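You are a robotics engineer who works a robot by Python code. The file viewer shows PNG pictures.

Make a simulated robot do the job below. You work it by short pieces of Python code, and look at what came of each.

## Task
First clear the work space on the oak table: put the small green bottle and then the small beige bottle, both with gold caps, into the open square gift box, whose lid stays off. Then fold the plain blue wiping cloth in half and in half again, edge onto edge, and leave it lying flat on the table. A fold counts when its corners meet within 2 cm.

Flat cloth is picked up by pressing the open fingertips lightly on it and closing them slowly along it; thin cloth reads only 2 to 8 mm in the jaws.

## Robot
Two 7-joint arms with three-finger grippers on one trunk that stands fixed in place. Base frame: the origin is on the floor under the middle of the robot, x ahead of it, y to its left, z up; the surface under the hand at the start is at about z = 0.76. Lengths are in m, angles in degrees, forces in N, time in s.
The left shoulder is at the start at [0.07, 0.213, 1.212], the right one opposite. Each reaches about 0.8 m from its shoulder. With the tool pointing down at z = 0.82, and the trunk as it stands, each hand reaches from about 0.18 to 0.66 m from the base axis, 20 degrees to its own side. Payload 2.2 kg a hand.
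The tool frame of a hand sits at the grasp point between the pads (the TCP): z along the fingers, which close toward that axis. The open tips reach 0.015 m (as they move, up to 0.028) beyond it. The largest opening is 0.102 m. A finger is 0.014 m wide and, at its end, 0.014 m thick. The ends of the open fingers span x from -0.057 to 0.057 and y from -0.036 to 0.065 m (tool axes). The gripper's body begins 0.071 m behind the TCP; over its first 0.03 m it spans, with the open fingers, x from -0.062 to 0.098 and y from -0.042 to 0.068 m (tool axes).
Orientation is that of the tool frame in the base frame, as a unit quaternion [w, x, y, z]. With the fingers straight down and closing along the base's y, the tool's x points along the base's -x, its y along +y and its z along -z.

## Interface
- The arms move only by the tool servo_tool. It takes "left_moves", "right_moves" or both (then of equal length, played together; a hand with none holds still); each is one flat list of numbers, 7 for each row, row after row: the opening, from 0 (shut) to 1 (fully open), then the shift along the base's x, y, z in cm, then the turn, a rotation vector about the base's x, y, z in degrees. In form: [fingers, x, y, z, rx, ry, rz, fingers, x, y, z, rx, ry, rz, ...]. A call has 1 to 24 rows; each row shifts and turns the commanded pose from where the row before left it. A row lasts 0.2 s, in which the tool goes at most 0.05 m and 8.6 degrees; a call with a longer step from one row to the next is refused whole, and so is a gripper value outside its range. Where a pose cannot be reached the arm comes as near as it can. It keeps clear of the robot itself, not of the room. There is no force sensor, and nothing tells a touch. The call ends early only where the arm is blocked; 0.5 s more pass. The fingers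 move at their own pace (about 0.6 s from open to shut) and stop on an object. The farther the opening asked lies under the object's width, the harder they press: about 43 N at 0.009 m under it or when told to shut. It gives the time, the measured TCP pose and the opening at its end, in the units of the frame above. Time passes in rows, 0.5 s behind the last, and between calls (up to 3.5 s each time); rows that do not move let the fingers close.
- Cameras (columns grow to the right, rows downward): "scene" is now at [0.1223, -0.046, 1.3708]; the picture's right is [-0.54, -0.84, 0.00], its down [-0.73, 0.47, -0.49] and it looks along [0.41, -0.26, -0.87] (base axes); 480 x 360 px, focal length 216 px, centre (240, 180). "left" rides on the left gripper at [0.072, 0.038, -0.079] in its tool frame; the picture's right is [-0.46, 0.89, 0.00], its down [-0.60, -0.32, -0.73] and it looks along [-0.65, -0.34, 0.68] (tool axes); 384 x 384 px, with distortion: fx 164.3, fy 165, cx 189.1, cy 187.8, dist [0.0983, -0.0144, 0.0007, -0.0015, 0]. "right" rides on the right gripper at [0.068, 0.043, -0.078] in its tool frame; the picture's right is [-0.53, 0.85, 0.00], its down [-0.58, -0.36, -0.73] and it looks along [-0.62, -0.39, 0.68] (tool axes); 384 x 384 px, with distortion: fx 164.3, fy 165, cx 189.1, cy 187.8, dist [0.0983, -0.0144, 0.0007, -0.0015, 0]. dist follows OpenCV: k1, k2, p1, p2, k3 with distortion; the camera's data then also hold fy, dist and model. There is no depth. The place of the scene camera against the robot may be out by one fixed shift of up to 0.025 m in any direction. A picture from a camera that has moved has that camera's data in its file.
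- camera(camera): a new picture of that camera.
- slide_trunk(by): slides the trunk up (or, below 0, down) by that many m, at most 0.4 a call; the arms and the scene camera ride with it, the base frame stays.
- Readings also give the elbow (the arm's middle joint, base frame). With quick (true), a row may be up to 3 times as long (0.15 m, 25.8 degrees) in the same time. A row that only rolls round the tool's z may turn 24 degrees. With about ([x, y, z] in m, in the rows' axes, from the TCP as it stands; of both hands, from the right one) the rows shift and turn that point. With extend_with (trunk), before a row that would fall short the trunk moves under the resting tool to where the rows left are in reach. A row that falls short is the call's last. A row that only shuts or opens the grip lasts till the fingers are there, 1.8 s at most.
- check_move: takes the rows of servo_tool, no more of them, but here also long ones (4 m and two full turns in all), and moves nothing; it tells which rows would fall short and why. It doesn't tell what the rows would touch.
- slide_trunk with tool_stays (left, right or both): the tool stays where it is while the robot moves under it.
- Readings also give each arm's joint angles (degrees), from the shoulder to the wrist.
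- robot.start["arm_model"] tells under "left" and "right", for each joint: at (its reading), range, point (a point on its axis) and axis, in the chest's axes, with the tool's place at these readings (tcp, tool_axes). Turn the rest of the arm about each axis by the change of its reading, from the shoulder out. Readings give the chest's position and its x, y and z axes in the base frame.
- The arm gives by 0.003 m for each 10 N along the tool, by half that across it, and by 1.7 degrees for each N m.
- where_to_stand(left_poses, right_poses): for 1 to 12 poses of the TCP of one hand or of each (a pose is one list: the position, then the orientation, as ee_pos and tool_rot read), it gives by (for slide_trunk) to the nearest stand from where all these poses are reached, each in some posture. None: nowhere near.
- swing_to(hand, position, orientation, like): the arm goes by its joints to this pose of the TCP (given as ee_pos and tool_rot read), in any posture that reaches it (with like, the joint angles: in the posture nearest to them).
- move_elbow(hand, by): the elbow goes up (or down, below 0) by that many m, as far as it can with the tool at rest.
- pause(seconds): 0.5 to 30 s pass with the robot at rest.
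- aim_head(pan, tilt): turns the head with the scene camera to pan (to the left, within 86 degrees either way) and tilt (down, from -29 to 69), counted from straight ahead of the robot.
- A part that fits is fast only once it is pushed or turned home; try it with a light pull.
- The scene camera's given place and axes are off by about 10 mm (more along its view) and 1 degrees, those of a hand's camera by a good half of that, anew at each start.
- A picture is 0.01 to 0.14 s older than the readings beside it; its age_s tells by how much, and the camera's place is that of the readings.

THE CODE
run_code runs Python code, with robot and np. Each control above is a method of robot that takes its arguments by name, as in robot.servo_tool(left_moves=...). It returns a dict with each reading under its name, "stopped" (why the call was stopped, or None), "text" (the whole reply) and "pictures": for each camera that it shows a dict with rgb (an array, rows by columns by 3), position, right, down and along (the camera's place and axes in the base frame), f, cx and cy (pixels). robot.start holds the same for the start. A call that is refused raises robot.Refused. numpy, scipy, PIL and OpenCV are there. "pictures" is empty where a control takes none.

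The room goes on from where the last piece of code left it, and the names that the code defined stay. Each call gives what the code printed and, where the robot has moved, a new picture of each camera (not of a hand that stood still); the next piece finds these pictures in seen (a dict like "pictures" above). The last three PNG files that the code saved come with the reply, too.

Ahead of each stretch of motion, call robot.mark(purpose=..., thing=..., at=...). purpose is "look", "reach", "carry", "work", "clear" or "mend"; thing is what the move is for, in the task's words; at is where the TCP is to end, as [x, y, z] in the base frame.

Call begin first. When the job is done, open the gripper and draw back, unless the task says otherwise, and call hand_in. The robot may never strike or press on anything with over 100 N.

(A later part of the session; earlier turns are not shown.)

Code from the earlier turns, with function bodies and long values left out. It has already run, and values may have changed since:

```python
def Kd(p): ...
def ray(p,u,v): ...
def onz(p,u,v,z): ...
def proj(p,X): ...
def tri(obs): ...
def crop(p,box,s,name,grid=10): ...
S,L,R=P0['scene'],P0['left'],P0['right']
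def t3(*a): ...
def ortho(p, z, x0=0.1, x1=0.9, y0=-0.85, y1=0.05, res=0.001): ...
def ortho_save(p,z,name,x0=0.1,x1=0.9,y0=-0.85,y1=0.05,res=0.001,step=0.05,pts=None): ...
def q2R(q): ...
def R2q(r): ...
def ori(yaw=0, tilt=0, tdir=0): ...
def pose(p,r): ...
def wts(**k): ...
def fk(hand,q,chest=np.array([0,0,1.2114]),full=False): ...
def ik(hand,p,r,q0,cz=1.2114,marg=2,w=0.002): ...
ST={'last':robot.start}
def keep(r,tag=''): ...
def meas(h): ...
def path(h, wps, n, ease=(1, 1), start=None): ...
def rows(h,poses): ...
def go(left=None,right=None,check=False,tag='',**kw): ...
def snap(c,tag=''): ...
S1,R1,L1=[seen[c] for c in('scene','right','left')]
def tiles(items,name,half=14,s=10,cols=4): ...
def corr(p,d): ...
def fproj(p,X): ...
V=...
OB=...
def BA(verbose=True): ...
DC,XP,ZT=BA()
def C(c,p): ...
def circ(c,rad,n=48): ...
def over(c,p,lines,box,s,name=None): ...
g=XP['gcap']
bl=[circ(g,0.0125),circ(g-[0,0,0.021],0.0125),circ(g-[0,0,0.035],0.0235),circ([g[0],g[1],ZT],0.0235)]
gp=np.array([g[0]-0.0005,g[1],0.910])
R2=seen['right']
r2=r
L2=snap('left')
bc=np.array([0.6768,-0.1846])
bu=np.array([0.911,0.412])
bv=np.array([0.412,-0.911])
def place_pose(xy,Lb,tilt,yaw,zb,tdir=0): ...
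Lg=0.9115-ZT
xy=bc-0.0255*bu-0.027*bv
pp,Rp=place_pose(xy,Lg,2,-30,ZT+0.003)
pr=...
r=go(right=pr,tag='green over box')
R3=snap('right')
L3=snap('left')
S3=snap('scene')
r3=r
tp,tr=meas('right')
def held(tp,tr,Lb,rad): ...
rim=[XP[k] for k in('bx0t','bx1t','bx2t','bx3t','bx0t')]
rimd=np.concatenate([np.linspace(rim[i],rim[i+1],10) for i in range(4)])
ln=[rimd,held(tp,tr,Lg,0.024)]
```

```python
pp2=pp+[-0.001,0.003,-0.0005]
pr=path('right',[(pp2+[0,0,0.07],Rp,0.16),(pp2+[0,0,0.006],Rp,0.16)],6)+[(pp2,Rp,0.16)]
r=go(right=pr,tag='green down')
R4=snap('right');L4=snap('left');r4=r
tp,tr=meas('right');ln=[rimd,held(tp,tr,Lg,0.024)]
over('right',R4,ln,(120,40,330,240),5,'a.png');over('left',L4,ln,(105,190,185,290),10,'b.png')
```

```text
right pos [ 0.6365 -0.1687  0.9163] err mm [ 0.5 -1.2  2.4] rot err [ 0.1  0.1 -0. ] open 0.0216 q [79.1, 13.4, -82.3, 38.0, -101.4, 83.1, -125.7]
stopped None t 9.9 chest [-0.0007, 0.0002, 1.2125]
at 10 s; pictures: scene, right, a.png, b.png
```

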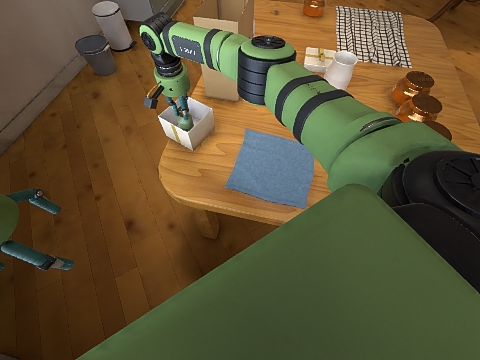

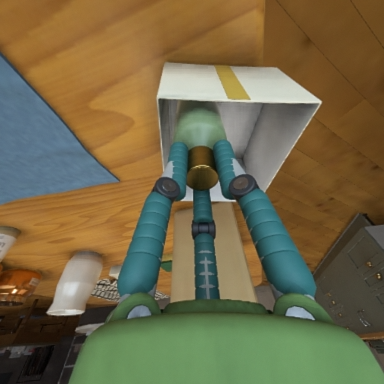

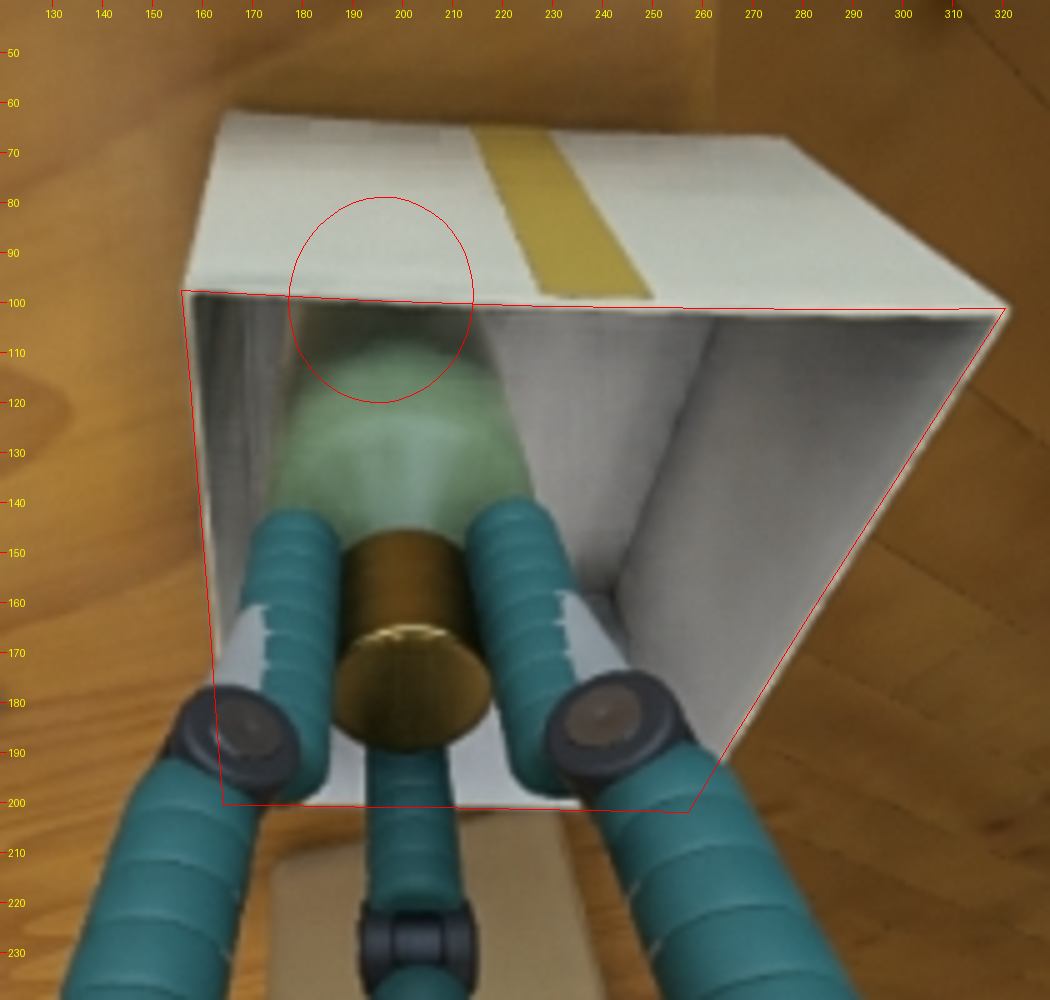

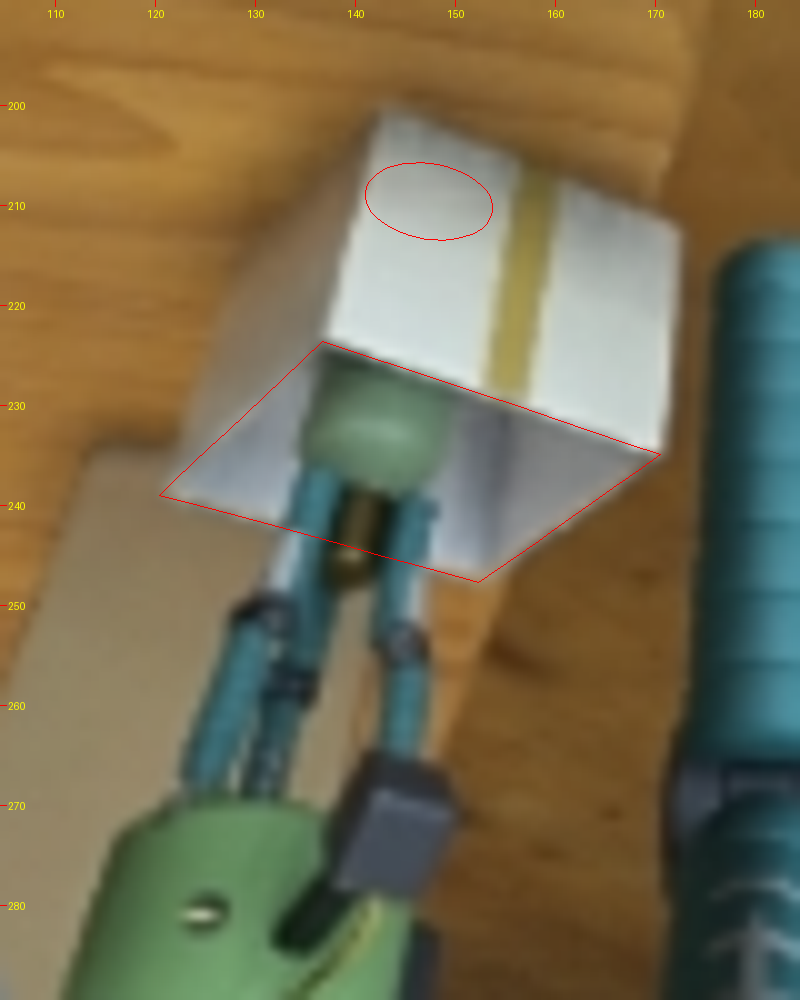

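```python
def qpath(h,poses,q0=None,cz=None,show=3):
    q=np.array(ST['last'][h+'_joint angles']) if q0 is None else q0; out=[]
    for i,(P,Rr,g_) in enumerate(poses):
        q,e,ea=ik(h,np.array(P),Rr,q,cz or ST['last']['chest position'][2]); out.append(q)
        if show and(i%show==0 or i==len(poses)-1): print(i,np.round(P,3),np.round(q),round(e,4),round(ea,1),'elbow',fk(h,q,np.array([0,0,cz or 1.212]),True)[2][3].round(2))
    return out
b=XP['bcap']
rel=[(pp2+[0,0,-0.001],Rp,0.26),(pp2+[0,0,-0.001],Rp,0.45)]
pr=rel+path('right',[(pp2+[-0.002,0,0.04],Rp,0.55),(pp2+[-0.05,-0.07,0.07],ori(-38),0.6),(np.array([b[0]+0.012,b[1]+0.025,0.965]),ori(-80),0.65)],16,start=rel[-1])
go(right=pr,check=True); qs=qpath('right',pr)
```

```text
right_moves 18 max step 5.03 3.88
every row is in reach
0 [ 0.636 -0.168  0.913] [  79.   14.  -82.   38. -101.   83. -125.] 0.0 0.0 elbow [ 0.36 -0.26  1.16]
3 [ 0.634 -0.168  0.954] [  82.   16.  -82.   43. -101.   87. -123.] 0.0 0.0 elbow [ 0.37 -0.27  1.18]
6 [ 0.569 -0.266  0.984] [  82.   40.  -79.   72.  -97.   93. -107.] 0.0 0.0 elbow [ 0.32 -0.39  1.18]
9 [ 0.51  -0.37   0.983] [  80.   60.  -78.   85.  -95.   93. -103.] 0.0 0.0 elbow [ 0.25 -0.46  1.19]
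12 [ 0.455 -0.481  0.979] [  77.   75.  -78.   84.  -93.   90. -106.] 0.0 0.0 elbow [ 0.18 -0.5   1.19]
15 [ 0.405 -0.597  0.97 ] [  75.   82.  -78.   69.  -91.   87. -117.] 0.0 0.0 elbow [ 0.14 -0.51  1.2 ]
17 [ 0.389 -0.638  0.965] [  75.   81.  -78.   59.  -90.   86. -122.] 0.0 0.0 elbow [ 0.14 -0.51  1.2 ]
at 10 s; pictures: scene
```

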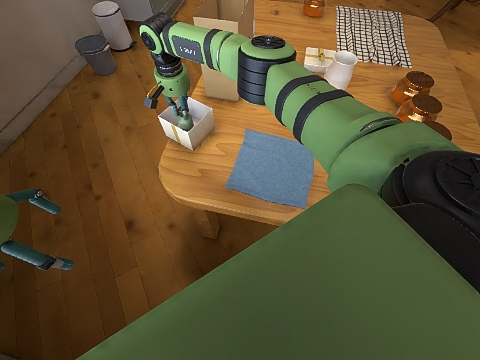

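```python
upp=pp2+[-0.008,-0.008,0.055]
robot.mark(purpose='clear',thing='small green bottle',at=list(upp))
pr=rel+path('right',[(pp2+[-0.001,0,0.03],Rp,0.55),(upp,ori(-32,1),0.6)],3,start=rel[-1],ease=(1,0))
r=go(right=pr,tag='green released'); R5=snap('right'); r5=r
```

```text
right pos [ 0.6273 -0.1765  0.9695] err mm [-0.7 -1.   0.6] rot err [-0.1 -0.1  0.1] open 0.0595 q [83.6, 18.1, -81.2, 46.2, -99.6, 89.8, -120.6]
stopped None t 11.7 chest [-0.0003, 0.0003, 1.2124]
at 12 s; pictures: scene, right
```

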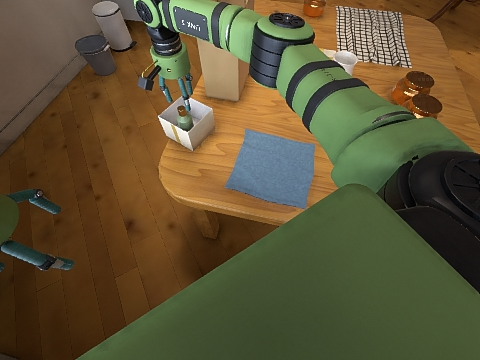

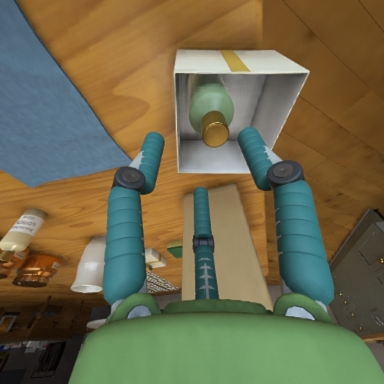

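```python
S5=seen['scene']
ab=np.array([b[0]+0.008,b[1]+0.018,0.962])
robot.mark(purpose='reach',thing='small beige bottle',at=list(ab))
pr=path('right',[(np.array([0.52,-0.38,0.985]),ori(-52),0.62),(ab,ori(-80),0.65)],14)
r=go(right=pr,tag='above beige'); R6=snap('right'); S6=snap('scene'); r6=r
bl=[circ(b,0.0115),circ(b-[0,0,0.02],0.0115),circ(b-[0,0,0.033],0.022),circ([b[0],b[1],ZT],0.022)]
over('right',R6,bl,(150,50,270,180),7,'a.png');over('scene',S6,bl,(315,70,395,150),10,'b.png')
```

```text
right pos [ 0.3837 -0.6454  0.9613] err mm [-1.5 -0.3 -0.7] rot err [-0.2 -0.   0.1] open 0.063 q [71.5, 81.3, -75.0, 57.9, -90.7, 85.7, -123.9]
stopped None t 15.2 chest [-0.0004, 0.0002, 1.2124]
at 15 s; pictures: scene, right, a.png, b.png
```

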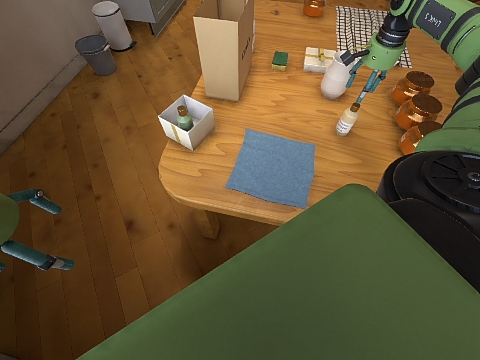

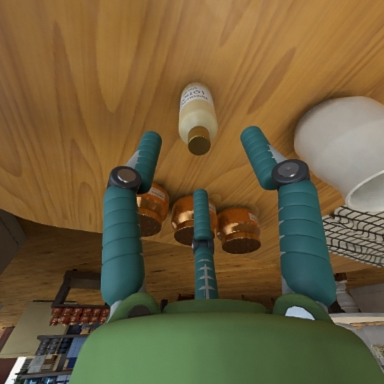

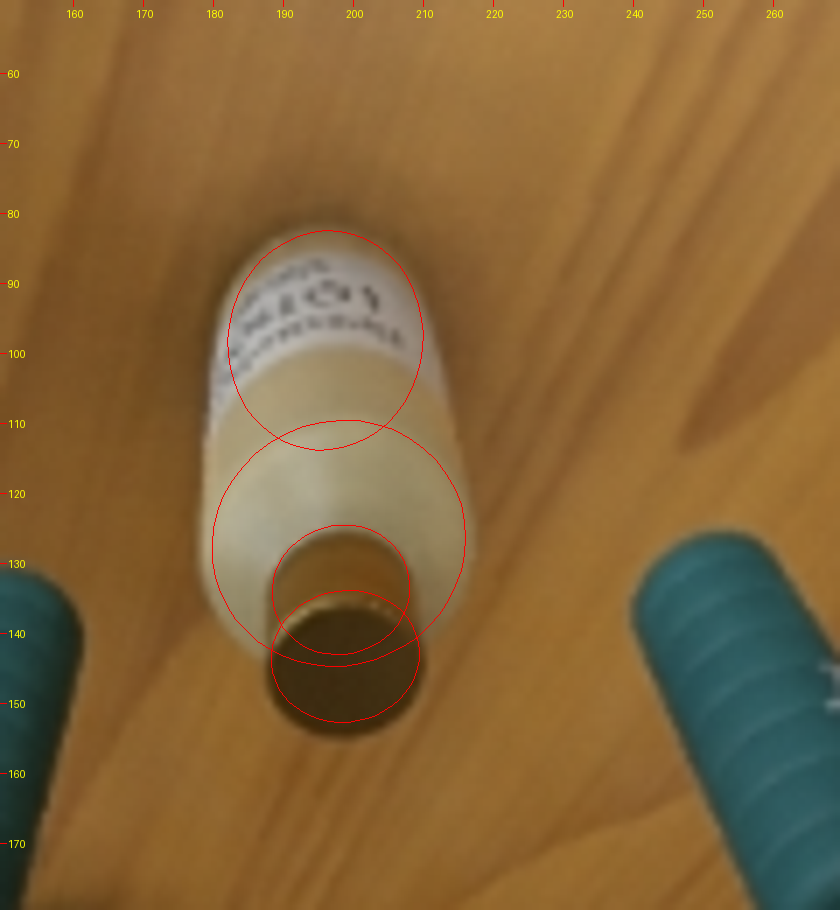

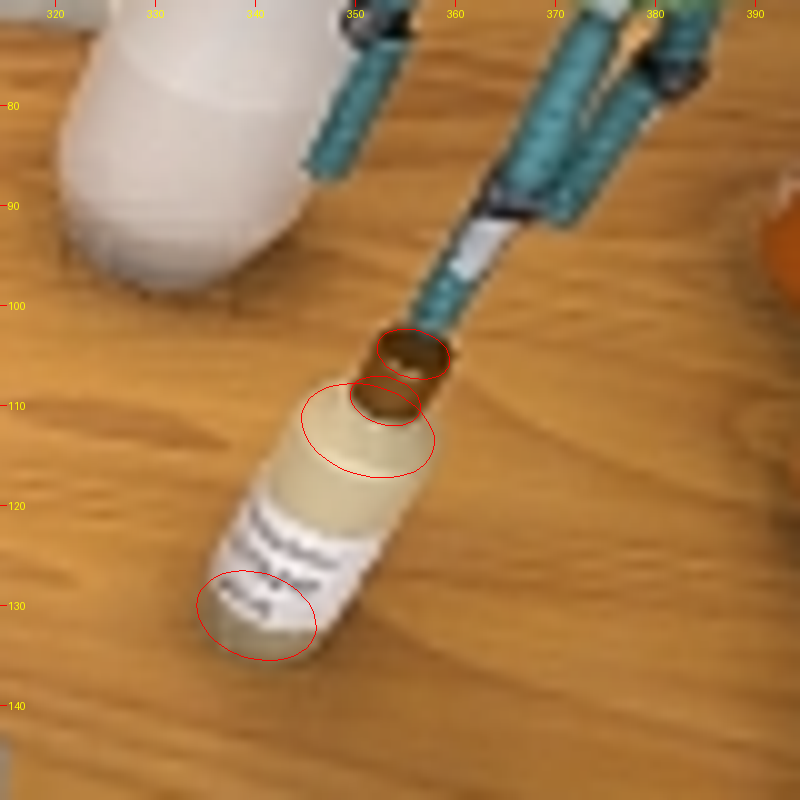

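```python
V.update({'R2':('right',R2,r2),'R3':('right',R3,r3),'R4':('right',R4,r4),'R5':('right',R5,r5),'R6':('right',R6,r6),'S6':('scene',S6,r6)})
tiles([(R3,164.7,56),(R3,275.5,60.5),(R3,253,44),(R3,129.5,148),(R3,31,168),(R4,156,97.5),(R4,321.5,101),(R4,276.5,66.5),(R4,164,61.5),(R4,119.5,181),(R2,63,117),(R2,141.5,213),(R6,198.6,145.6),(R5,215,135),(S6,181.5,109),(R5,174,71)],'a.png')
```

```text
at 15 s; pictures: a.png
```

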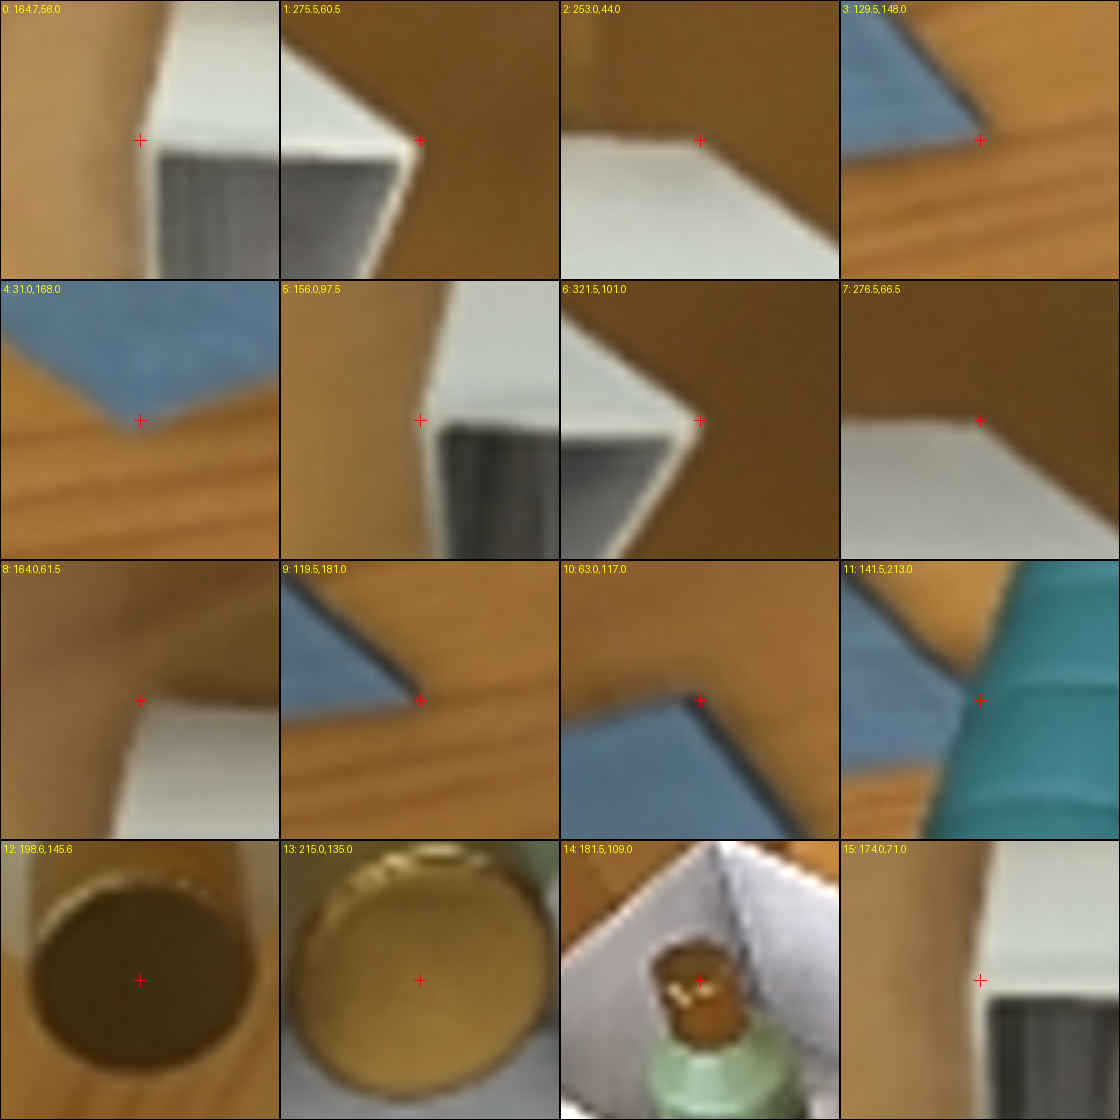

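```python
OB['bx0t']+=[('R3',164.8,56),('R4',156,97.5),('R5',173.5,71)]
OB['bx1t']+=[('R3',275.5,60.7),('R4',321.7,101)]
OB['bx1b']+=[('R3',253,44.3),('R4',276.6,66.7)]
OB['bx0b']+=[('R4',164.2,61.5)]
OB['cB']+=[('R3',130.5,148),('R4',119.6,181.2)]
OB['cC']+=[('R3',30.5,169.3)]
OB['cA']+=[('R2',62,116.7)]
OB['bcap']+=[('R6',198.8,145.1)]
OB['gcap2']=[('R5',215.2,134.3),('S6',181.3,108.2)]
DC,XP,ZT=BA()
b=XP['bcap']
gb=np.array([b[0],b[1],b[2]+0.008]); Lb=gb[2]-ZT
cr=np.array([XP[k] for k in('bx0t','bx1t','bx2t','bx3t')]); bc=cr.mean(0)[:2]
bu=(cr[1]-cr[0]+cr[2]-cr[3])[:2];print('side',np.linalg.norm(bu)/2);bu/=np.linalg.norm(bu);bv=np.array([bu[1],-bu[0]])
print(bc,bu,'green in box',(XP['gcap2'][:2]-bc)@bu,(XP['gcap2'][:2]-bc)@bv)
for tilt in (4,5,6,7):
    xy=bc-(0.031-0.0016*tilt)*bu+0.028*bv
    pb,Rb=place_pose(xy,Lb,tilt,-36,ZT+0.004)
    print(tilt,xy,pb,ik('right',pb,Rb,np.array(r4['right_joint angles'])),ik('right',pb+[0,0,0.11],Rb,np.array(r4['right_joint angles'])))
    pr=path('right',[(pb+[0,0,0.11],Rb,0.16),(pb,Rb,0.16)],20); go(right=pr,check=True)
```

```text
tip R1 right 0 [-2.2351  0.907 ]
tip S left 2 [ 0.2564 -1.2018]
cost 26.857079102376396 203 table 0.7551354783161491 +- 0.004212771148020082 r 0.007885512283109585 {0.064: np.float64(0.0273), 0.1: np.float64(0.0143)}
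scene [  8.2   1.9 -15.5] [-0.85 -0.11 -0.3 ]
left [ 4.4 -3.6 -7.1] [0.54 0.1  0.42]
right [-7.4 -0.4  1.1] [ 0.35 -0.48  0.16]
cB [ 0.5802 -0.3656  0.7566]
cC [ 0.3823 -0.54    0.7571]
cA [ 0.4049 -0.1727  0.7572]
gcap [ 0.5558 -0.0668  0.9   ]
bcap [ 0.3767 -0.665   0.8803]
bx0t [ 0.5921 -0.1525  0.8515]
bx0b [ 0.5917 -0.1508  0.7553]
bx1t [ 0.7101 -0.0983  0.8516]
bx1b [ 0.7096 -0.0978  0.7549]
bx2t [ 0.7619 -0.2173  0.8513]
bx3t [ 0.6438 -0.2703  0.8513]
bx3b [ 0.6441 -0.2703  0.7554]
bag0b [ 0.7222 -0.4234  0.7554]
bag0t [ 0.722  -0.4239  1.047 ]
gcap2 [ 0.643  -0.1691  0.9022]
side 0.1296565527097644
[ 0.677  -0.1846] [0.9105 0.4134] green in box -0.024478244116877348 -0.028191131564269646
4 [ 0.6661 -0.2203] [ 0.6569 -0.2203  0.892 ] (array([  78.1085,    9.4763,  -81.2544,   18.5203, -100.7834,   77.0509,
       -134.9345]), np.float64(3.3599803845883853e-05), np.float64(0.009751456494025992)) (array([  87.675 ,   16.5765,  -80.2945,   33.5357,  -99.9229,   89.2732,
       -127.4922]), np.float64(1.7580912323575848e-06), np.float64(0.0007247233895004354))
right_moves 20 max step 5.78 2.99
every row is in reach
5 [ 0.6676 -0.2196] [ 0.656  -0.2196  0.8918] (array([  77.4409,   13.5046,  -81.5998,   27.1076, -101.6013,   76.7284,
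       -130.3042]), np.float64(7.90654284825339e-06), np.float64(0.0021151845904516767)) (array([  87.277 ,   18.5371,  -80.2225,   37.8124, -100.2517,   88.6587,
       -125.2305]), np.float64(9.94751247758194e-07), np.float64(5.7712450184368264e-05))
right_moves 20 max step 5.79 2.99
every row is in reach
6 [ 0.6691 -0.2189] [ 0.6551 -0.2189  0.8916] (array([  76.9869,   16.0008,  -81.7963,   32.475 , -102.3157,   76.1373,
       -127.3425]), np.float64(2.4579457366730584e-06), np.float64(0.0004703920000323003)) (array([  86.9128,   20.2129,  -80.1506,   41.4919, -100.6422,   88.0043,
       -123.2699]), np.float64(2.4205558402837277e-06), np.float64(0.0005499406682534062))
right_moves 20 max step 5.79 3.0
every row is in reach
7 [ 0.6705 -0.2183] [ 0.6543 -0.2183  0.8913] (array([  76.5979,   17.9599,  -81.9406,   36.7163, -103.0385,   75.4637,
       -124.9513]), np.float64(5.274943935814449e-07), np.float64(0.0003855472561884619)) (array([  86.5666,   21.6967,  -80.0777,   44.7698, -101.0879,   87.3267,
       -121.509 ]), np.float64(3.4996085019747076e-06), np.float64(0.0009160688119652769))
right_moves 20 max step 5.79 3.01
every row is in reach
at 15 s; pictures: scene
```

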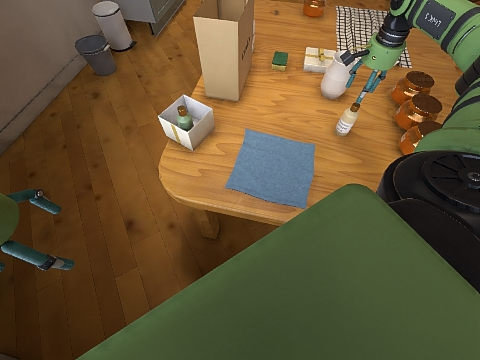

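```python
gb=np.array([b[0]+0.001,b[1],b[2]+0.0105])
robot.mark(purpose='reach',thing='small beige bottle',at=list(gb))
pr=path('right',[(gb+[0.001,0.003,0.04],ori(-80),0.6),(gb,ori(-80),0.5)],5)
pr+=[(gb,ori(-80),0.36),(gb,ori(-80),0.16)]
r=go(right=pr,tag='grip beige'); R7=snap('right'); r7=r
bl=[circ(b,0.0125),circ(b-[0,0,0.02],0.0125),circ(b-[0,0,0.033],0.0235),circ([b[0],b[1],ZT],0.0235)]
over('right',R7,bl,(140,65,270,250),6,'a.png')
```

```text
right pos [ 0.3764 -0.6651  0.8918] err mm [-1.3 -0.1  1. ] rot err [-0.   0.2 -0. ] open 0.0216 q [62.5, 75.6, -76.9, 45.1, -85.1, 75.9, -132.0]
stopped None t 17.7 chest [-0.0006, 0.0003, 1.2124]
at 18 s; pictures: scene, right, a.png
```

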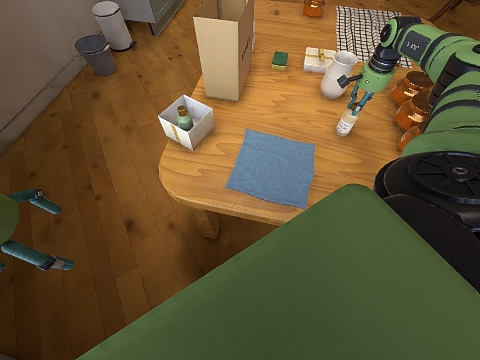

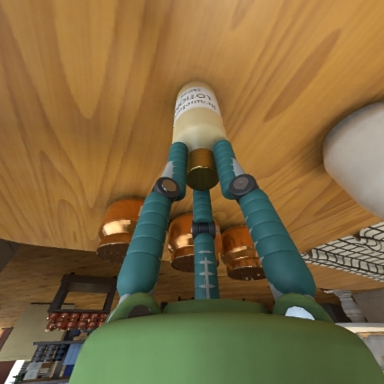

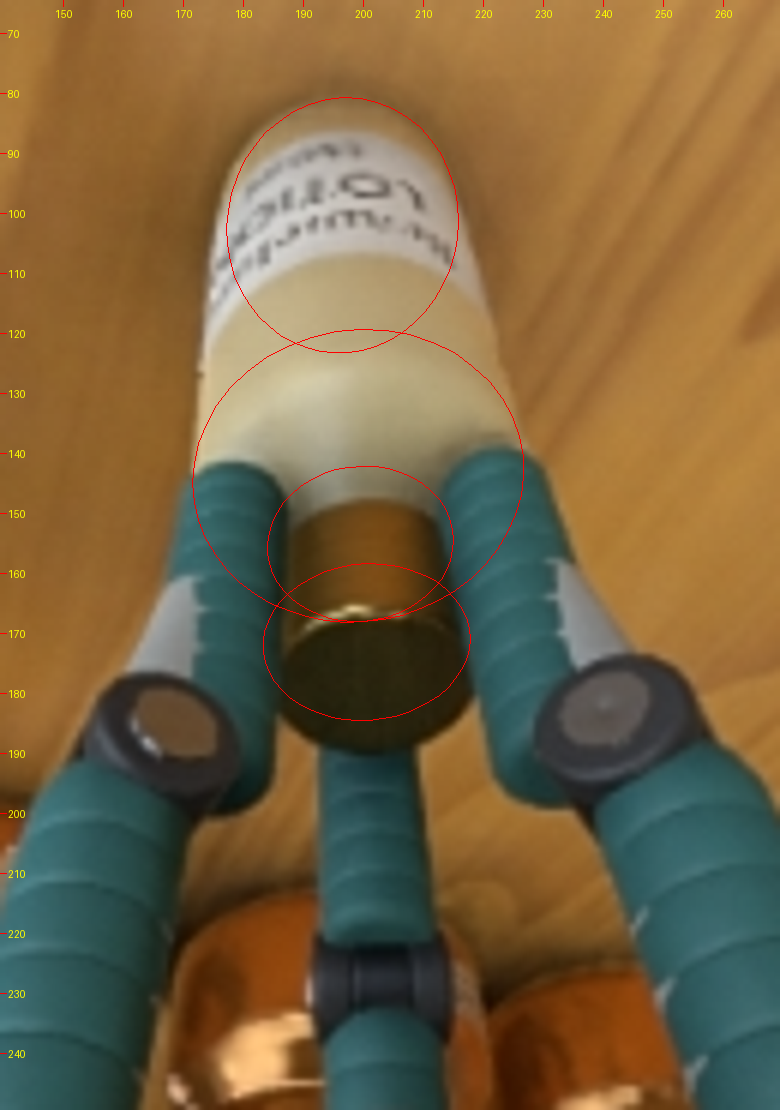

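```python
Lb=0.8918-ZT
xy=bc-0.0225*bu+0.0285*bv
pb,Rb=place_pose(xy,Lb,5.5,-36,ZT+0.005)
robot.mark(purpose='carry',thing='small beige bottle',at=list(pb))
pr=path('right',[(gb+[0.003,0.006,0.045],ori(-79),0.16),(np.array([0.49,-0.45,1.0]),ori(-58,1),0.16),(pb+[-0.03,-0.04,0.122],ori(-39,5),0.16),(pb+[0,0,0.110],Rb,0.16)],16)
go(right=pr,check=True)
r=go(right=pr,tag='beige over box')
R8=snap('right');L8=snap('left');S8=snap('scene');r8=r
tp,tr=meas('right')
rim=[XP[k] for k in('bx0t','bx1t','bx2t','bx3t','bx0t')]
rimd=np.concatenate([np.linspace(rim[i],rim[i+1],10) for i in range(4)])
hb=held(tp,tr,Lb,0.0235); hb2=hb.copy(); hb2[:,2]=0.8515
print('bottom in box',(hb.mean(0)[:2]-bc)@bu,(hb.mean(0)[:2]-bc)@bv,hb.mean(0)[2])
ln=[rimd,hb]
over('right',R8,ln,(140,10,300,200),5,'a.png');over('left',L8,ln,(105,190,185,290),10,'b.png')
```

```text
right_moves 16 max step 4.97 3.53
every row is in reach
right pos [ 0.654  -0.2198  1.0079] err mm [-1.2  0.1  1.7] rot err [-0.  -0.2  0.1] open 0.0216 q [86.7, 20.1, -77.6, 41.4, -102.6, 89.7, -123.6]
stopped None t 21.4 chest [0.0004, 0.0005, 1.2119]
bottom in box -0.023459151506511965 0.027751403101321542 0.8718616916611351
at 21 s; pictures: scene, right, a.png, b.png
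```

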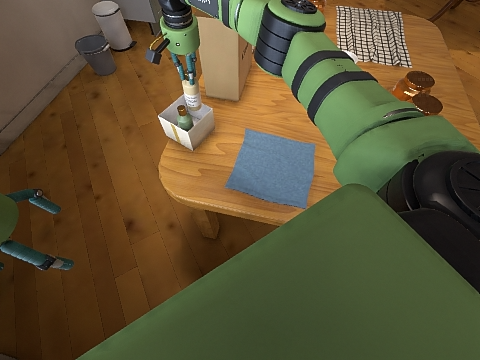

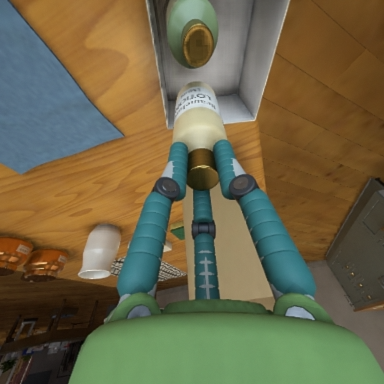

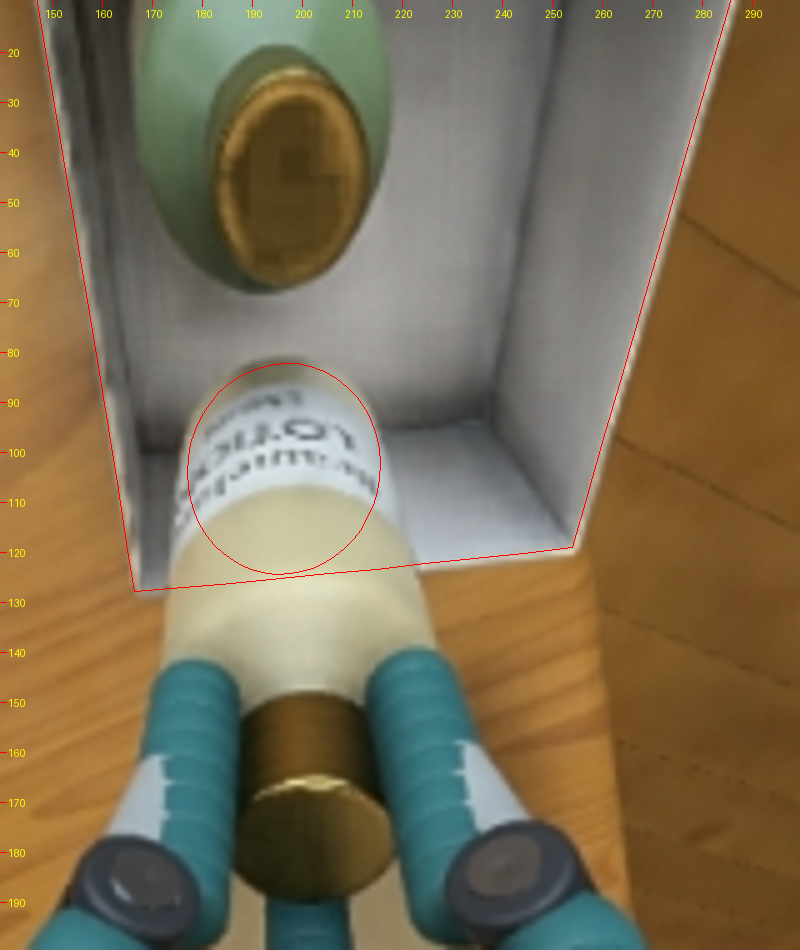

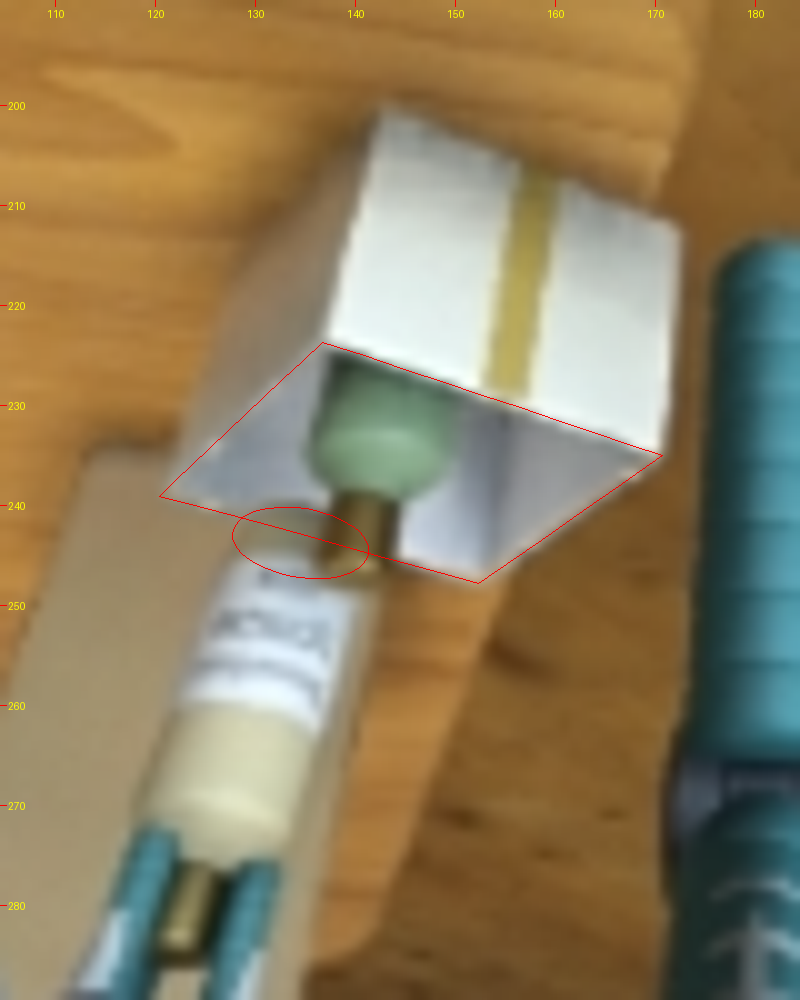

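```python
pb2=pb+[0.002,-0.002,-0.001]
pr=path('right',[(pb2+[0,0,0.075],Rb,0.16),(pb2+[0,0,0.006],Rb,0.16)],6)+[(pb2,Rb,0.16)]
r=go(right=pr,tag='beige down')
R9=snap('right');L9=snap('left');r9=r
tp,tr=meas('right');hb=held(tp,tr,Lb,0.0235);ln=[rimd,hb];print(hb[:,2].min()-ZT)
over('right',R9,ln,(100,0,360,240),4,'a.png');over('left',L9,ln,(105,190,185,290),10,'b.png')
```

```text
right pos [ 0.6574 -0.222   0.8954] err mm [ 0.2 -0.1  0.2] rot err [-0.  -0.2  0.1] open 0.0216 q [77.1, 15.1, -79.4, 30.3, -103.9, 77.4, -129.0]
stopped None t 23.2 chest [0.0004, 0.0005, 1.2119]
0.0019516825603942412
at 23 s; pictures: scene, right, a.png, b.png
```

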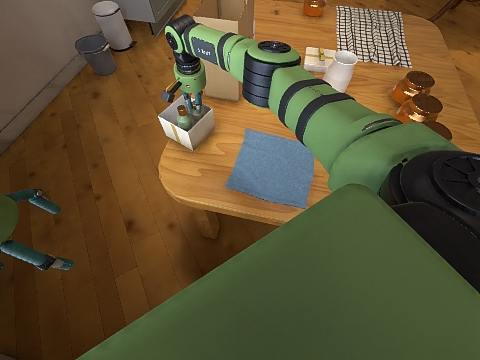

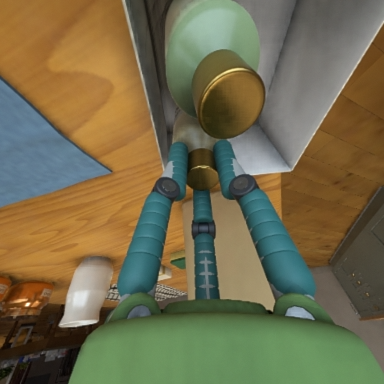

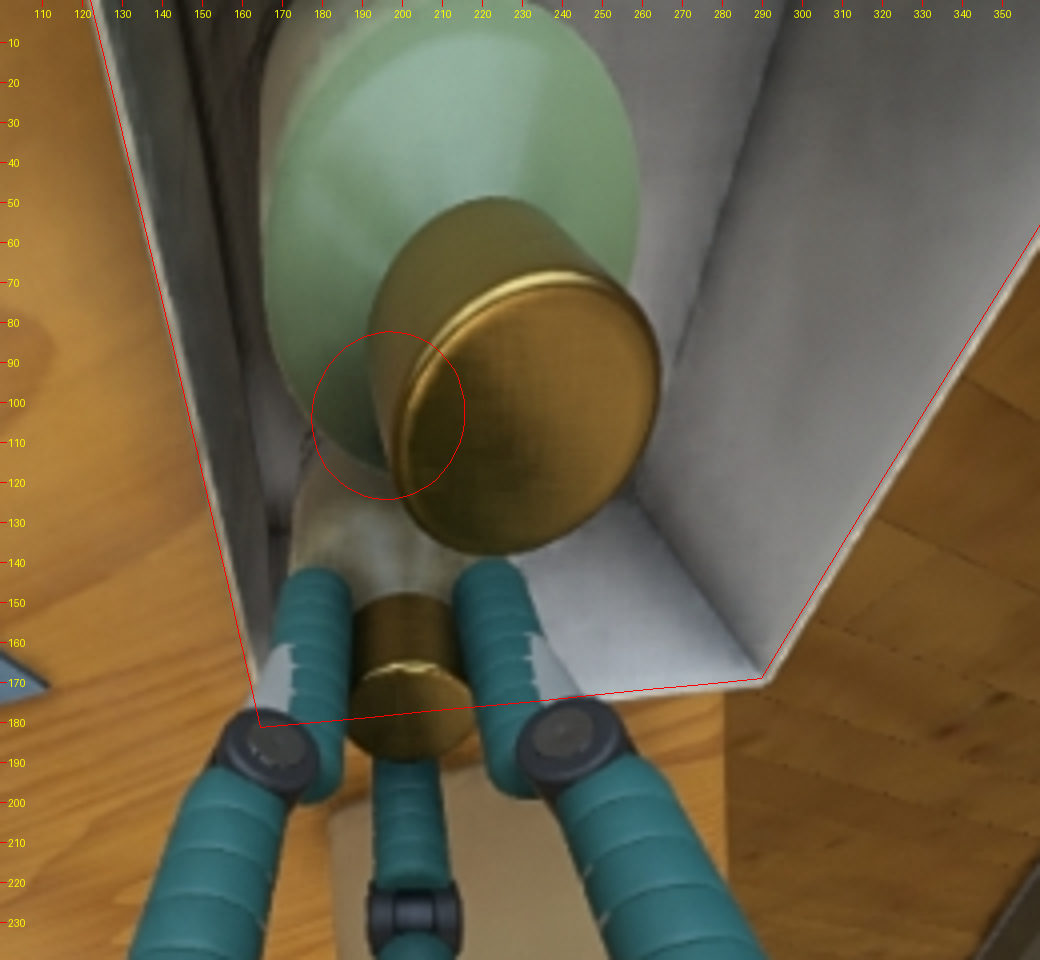

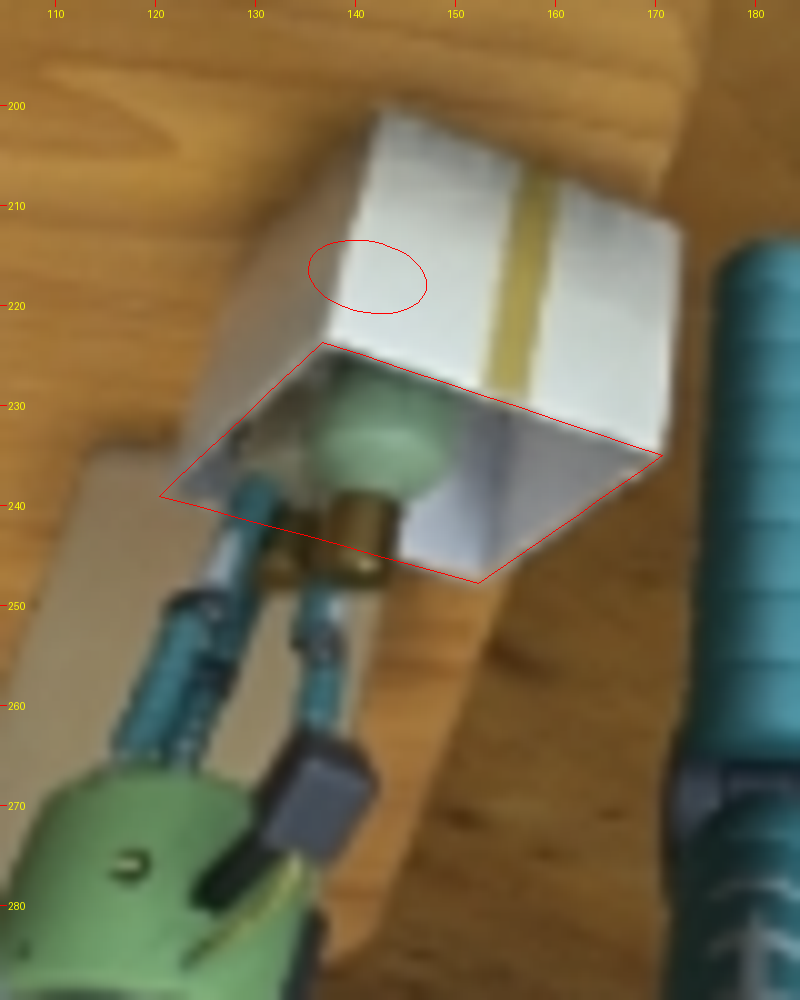

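```python
upp=pb2+[-0.012,-0.008,0.07]
robot.mark(purpose='clear',thing='small beige bottle',at=list(upp))
rel=[(pb2+[0,0,-0.001],Rb,0.26),(pb2+[0.001,0,-0.001],Rb,0.38),(pb2+[0.002,0,0.001],Rb,0.5)]
pr=rel+path('right',[(pb2+[0.002,0,0.035],Rb,0.52),(upp,ori(-36,4),0.52)],4,start=rel[-1],ease=(1,0))
r=go(right=pr,tag='beige released'); R10=snap('right'); r10=r; L10=snap('left'); S10=snap('scene')
over('left',L10,[rimd],(105,190,185,290),10,'b.png')
```

```text
right pos [ 0.6433 -0.2304  0.965 ] err mm [-1.9 -0.5 -0.2] rot err [-0.2 -0.2  0.1] open 0.0506 q [82.8, 22.2, -78.9, 43.5, -102.1, 87.1, -123.5]
stopped None t 25.6 chest [0.0003, 0.0006, 1.2119]
at 26 s; pictures: scene, right, b.png
```

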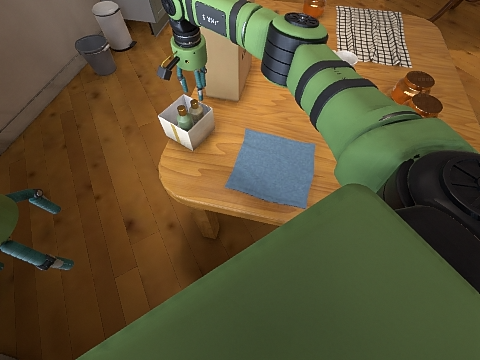

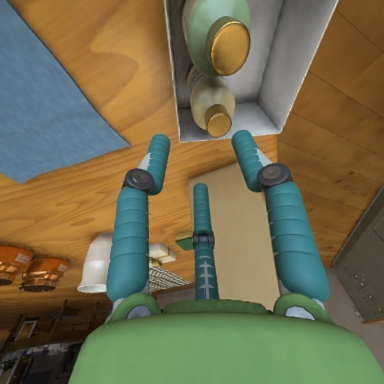

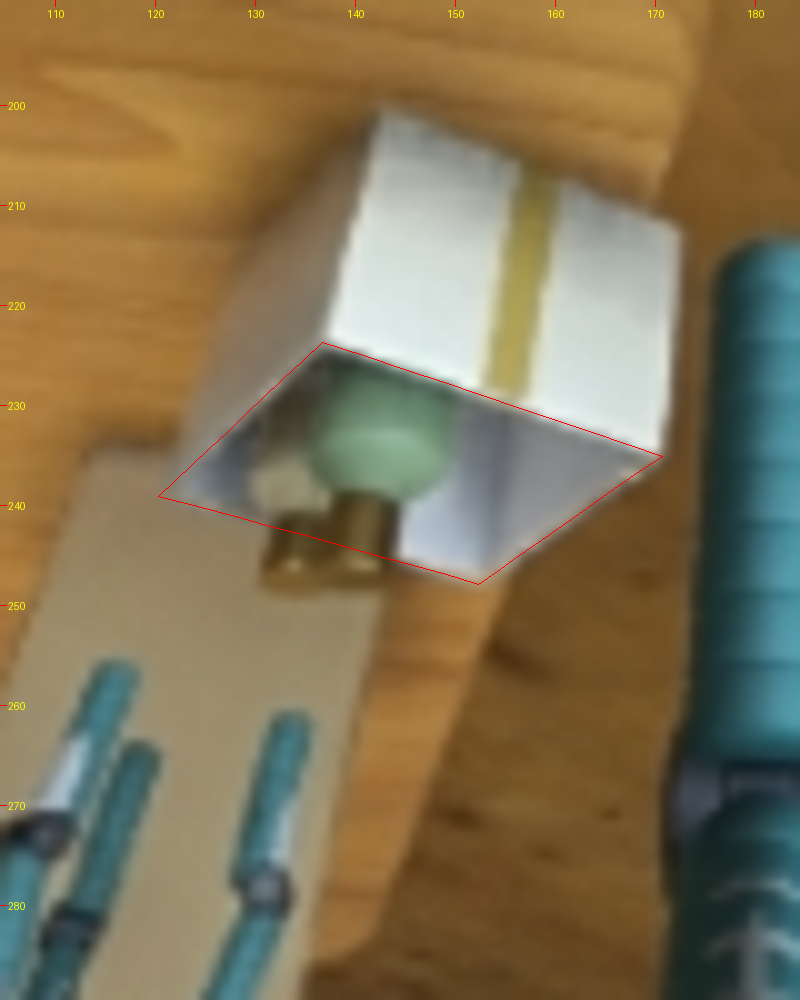

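```python
its=[(R,65.5,176.3),(R,365,166.7),(R1,125.8,174.5),(R1,288.5,168),(R10,139.5,176),(R10,273,171),(R7,168,185),(R7,240,181.7),
(R10,160.3,143.5,9.5),(R10,242,140,10),(R10,200.3,190,6.7),(R7,178,150,8.7),(R7,222.7,148,9),(R5,155,141.5,10),(R5,248.5,137.5,10.5),(R5,200.3,193.5,6.5)]
tiles(its,'a.png',half=18,s=8)
ortho_save(C('right',R10),ZT+0.003,'b.png',0.2,0.65,-0.6,-0.12,0.0005)
ortho_save(C('scene',S10),ZT+0.003,'c.png',0.15,0.65,-0.6,-0.1,0.0005)
```

```text
at 26 s; pictures: a.png, b.png, c.png
```

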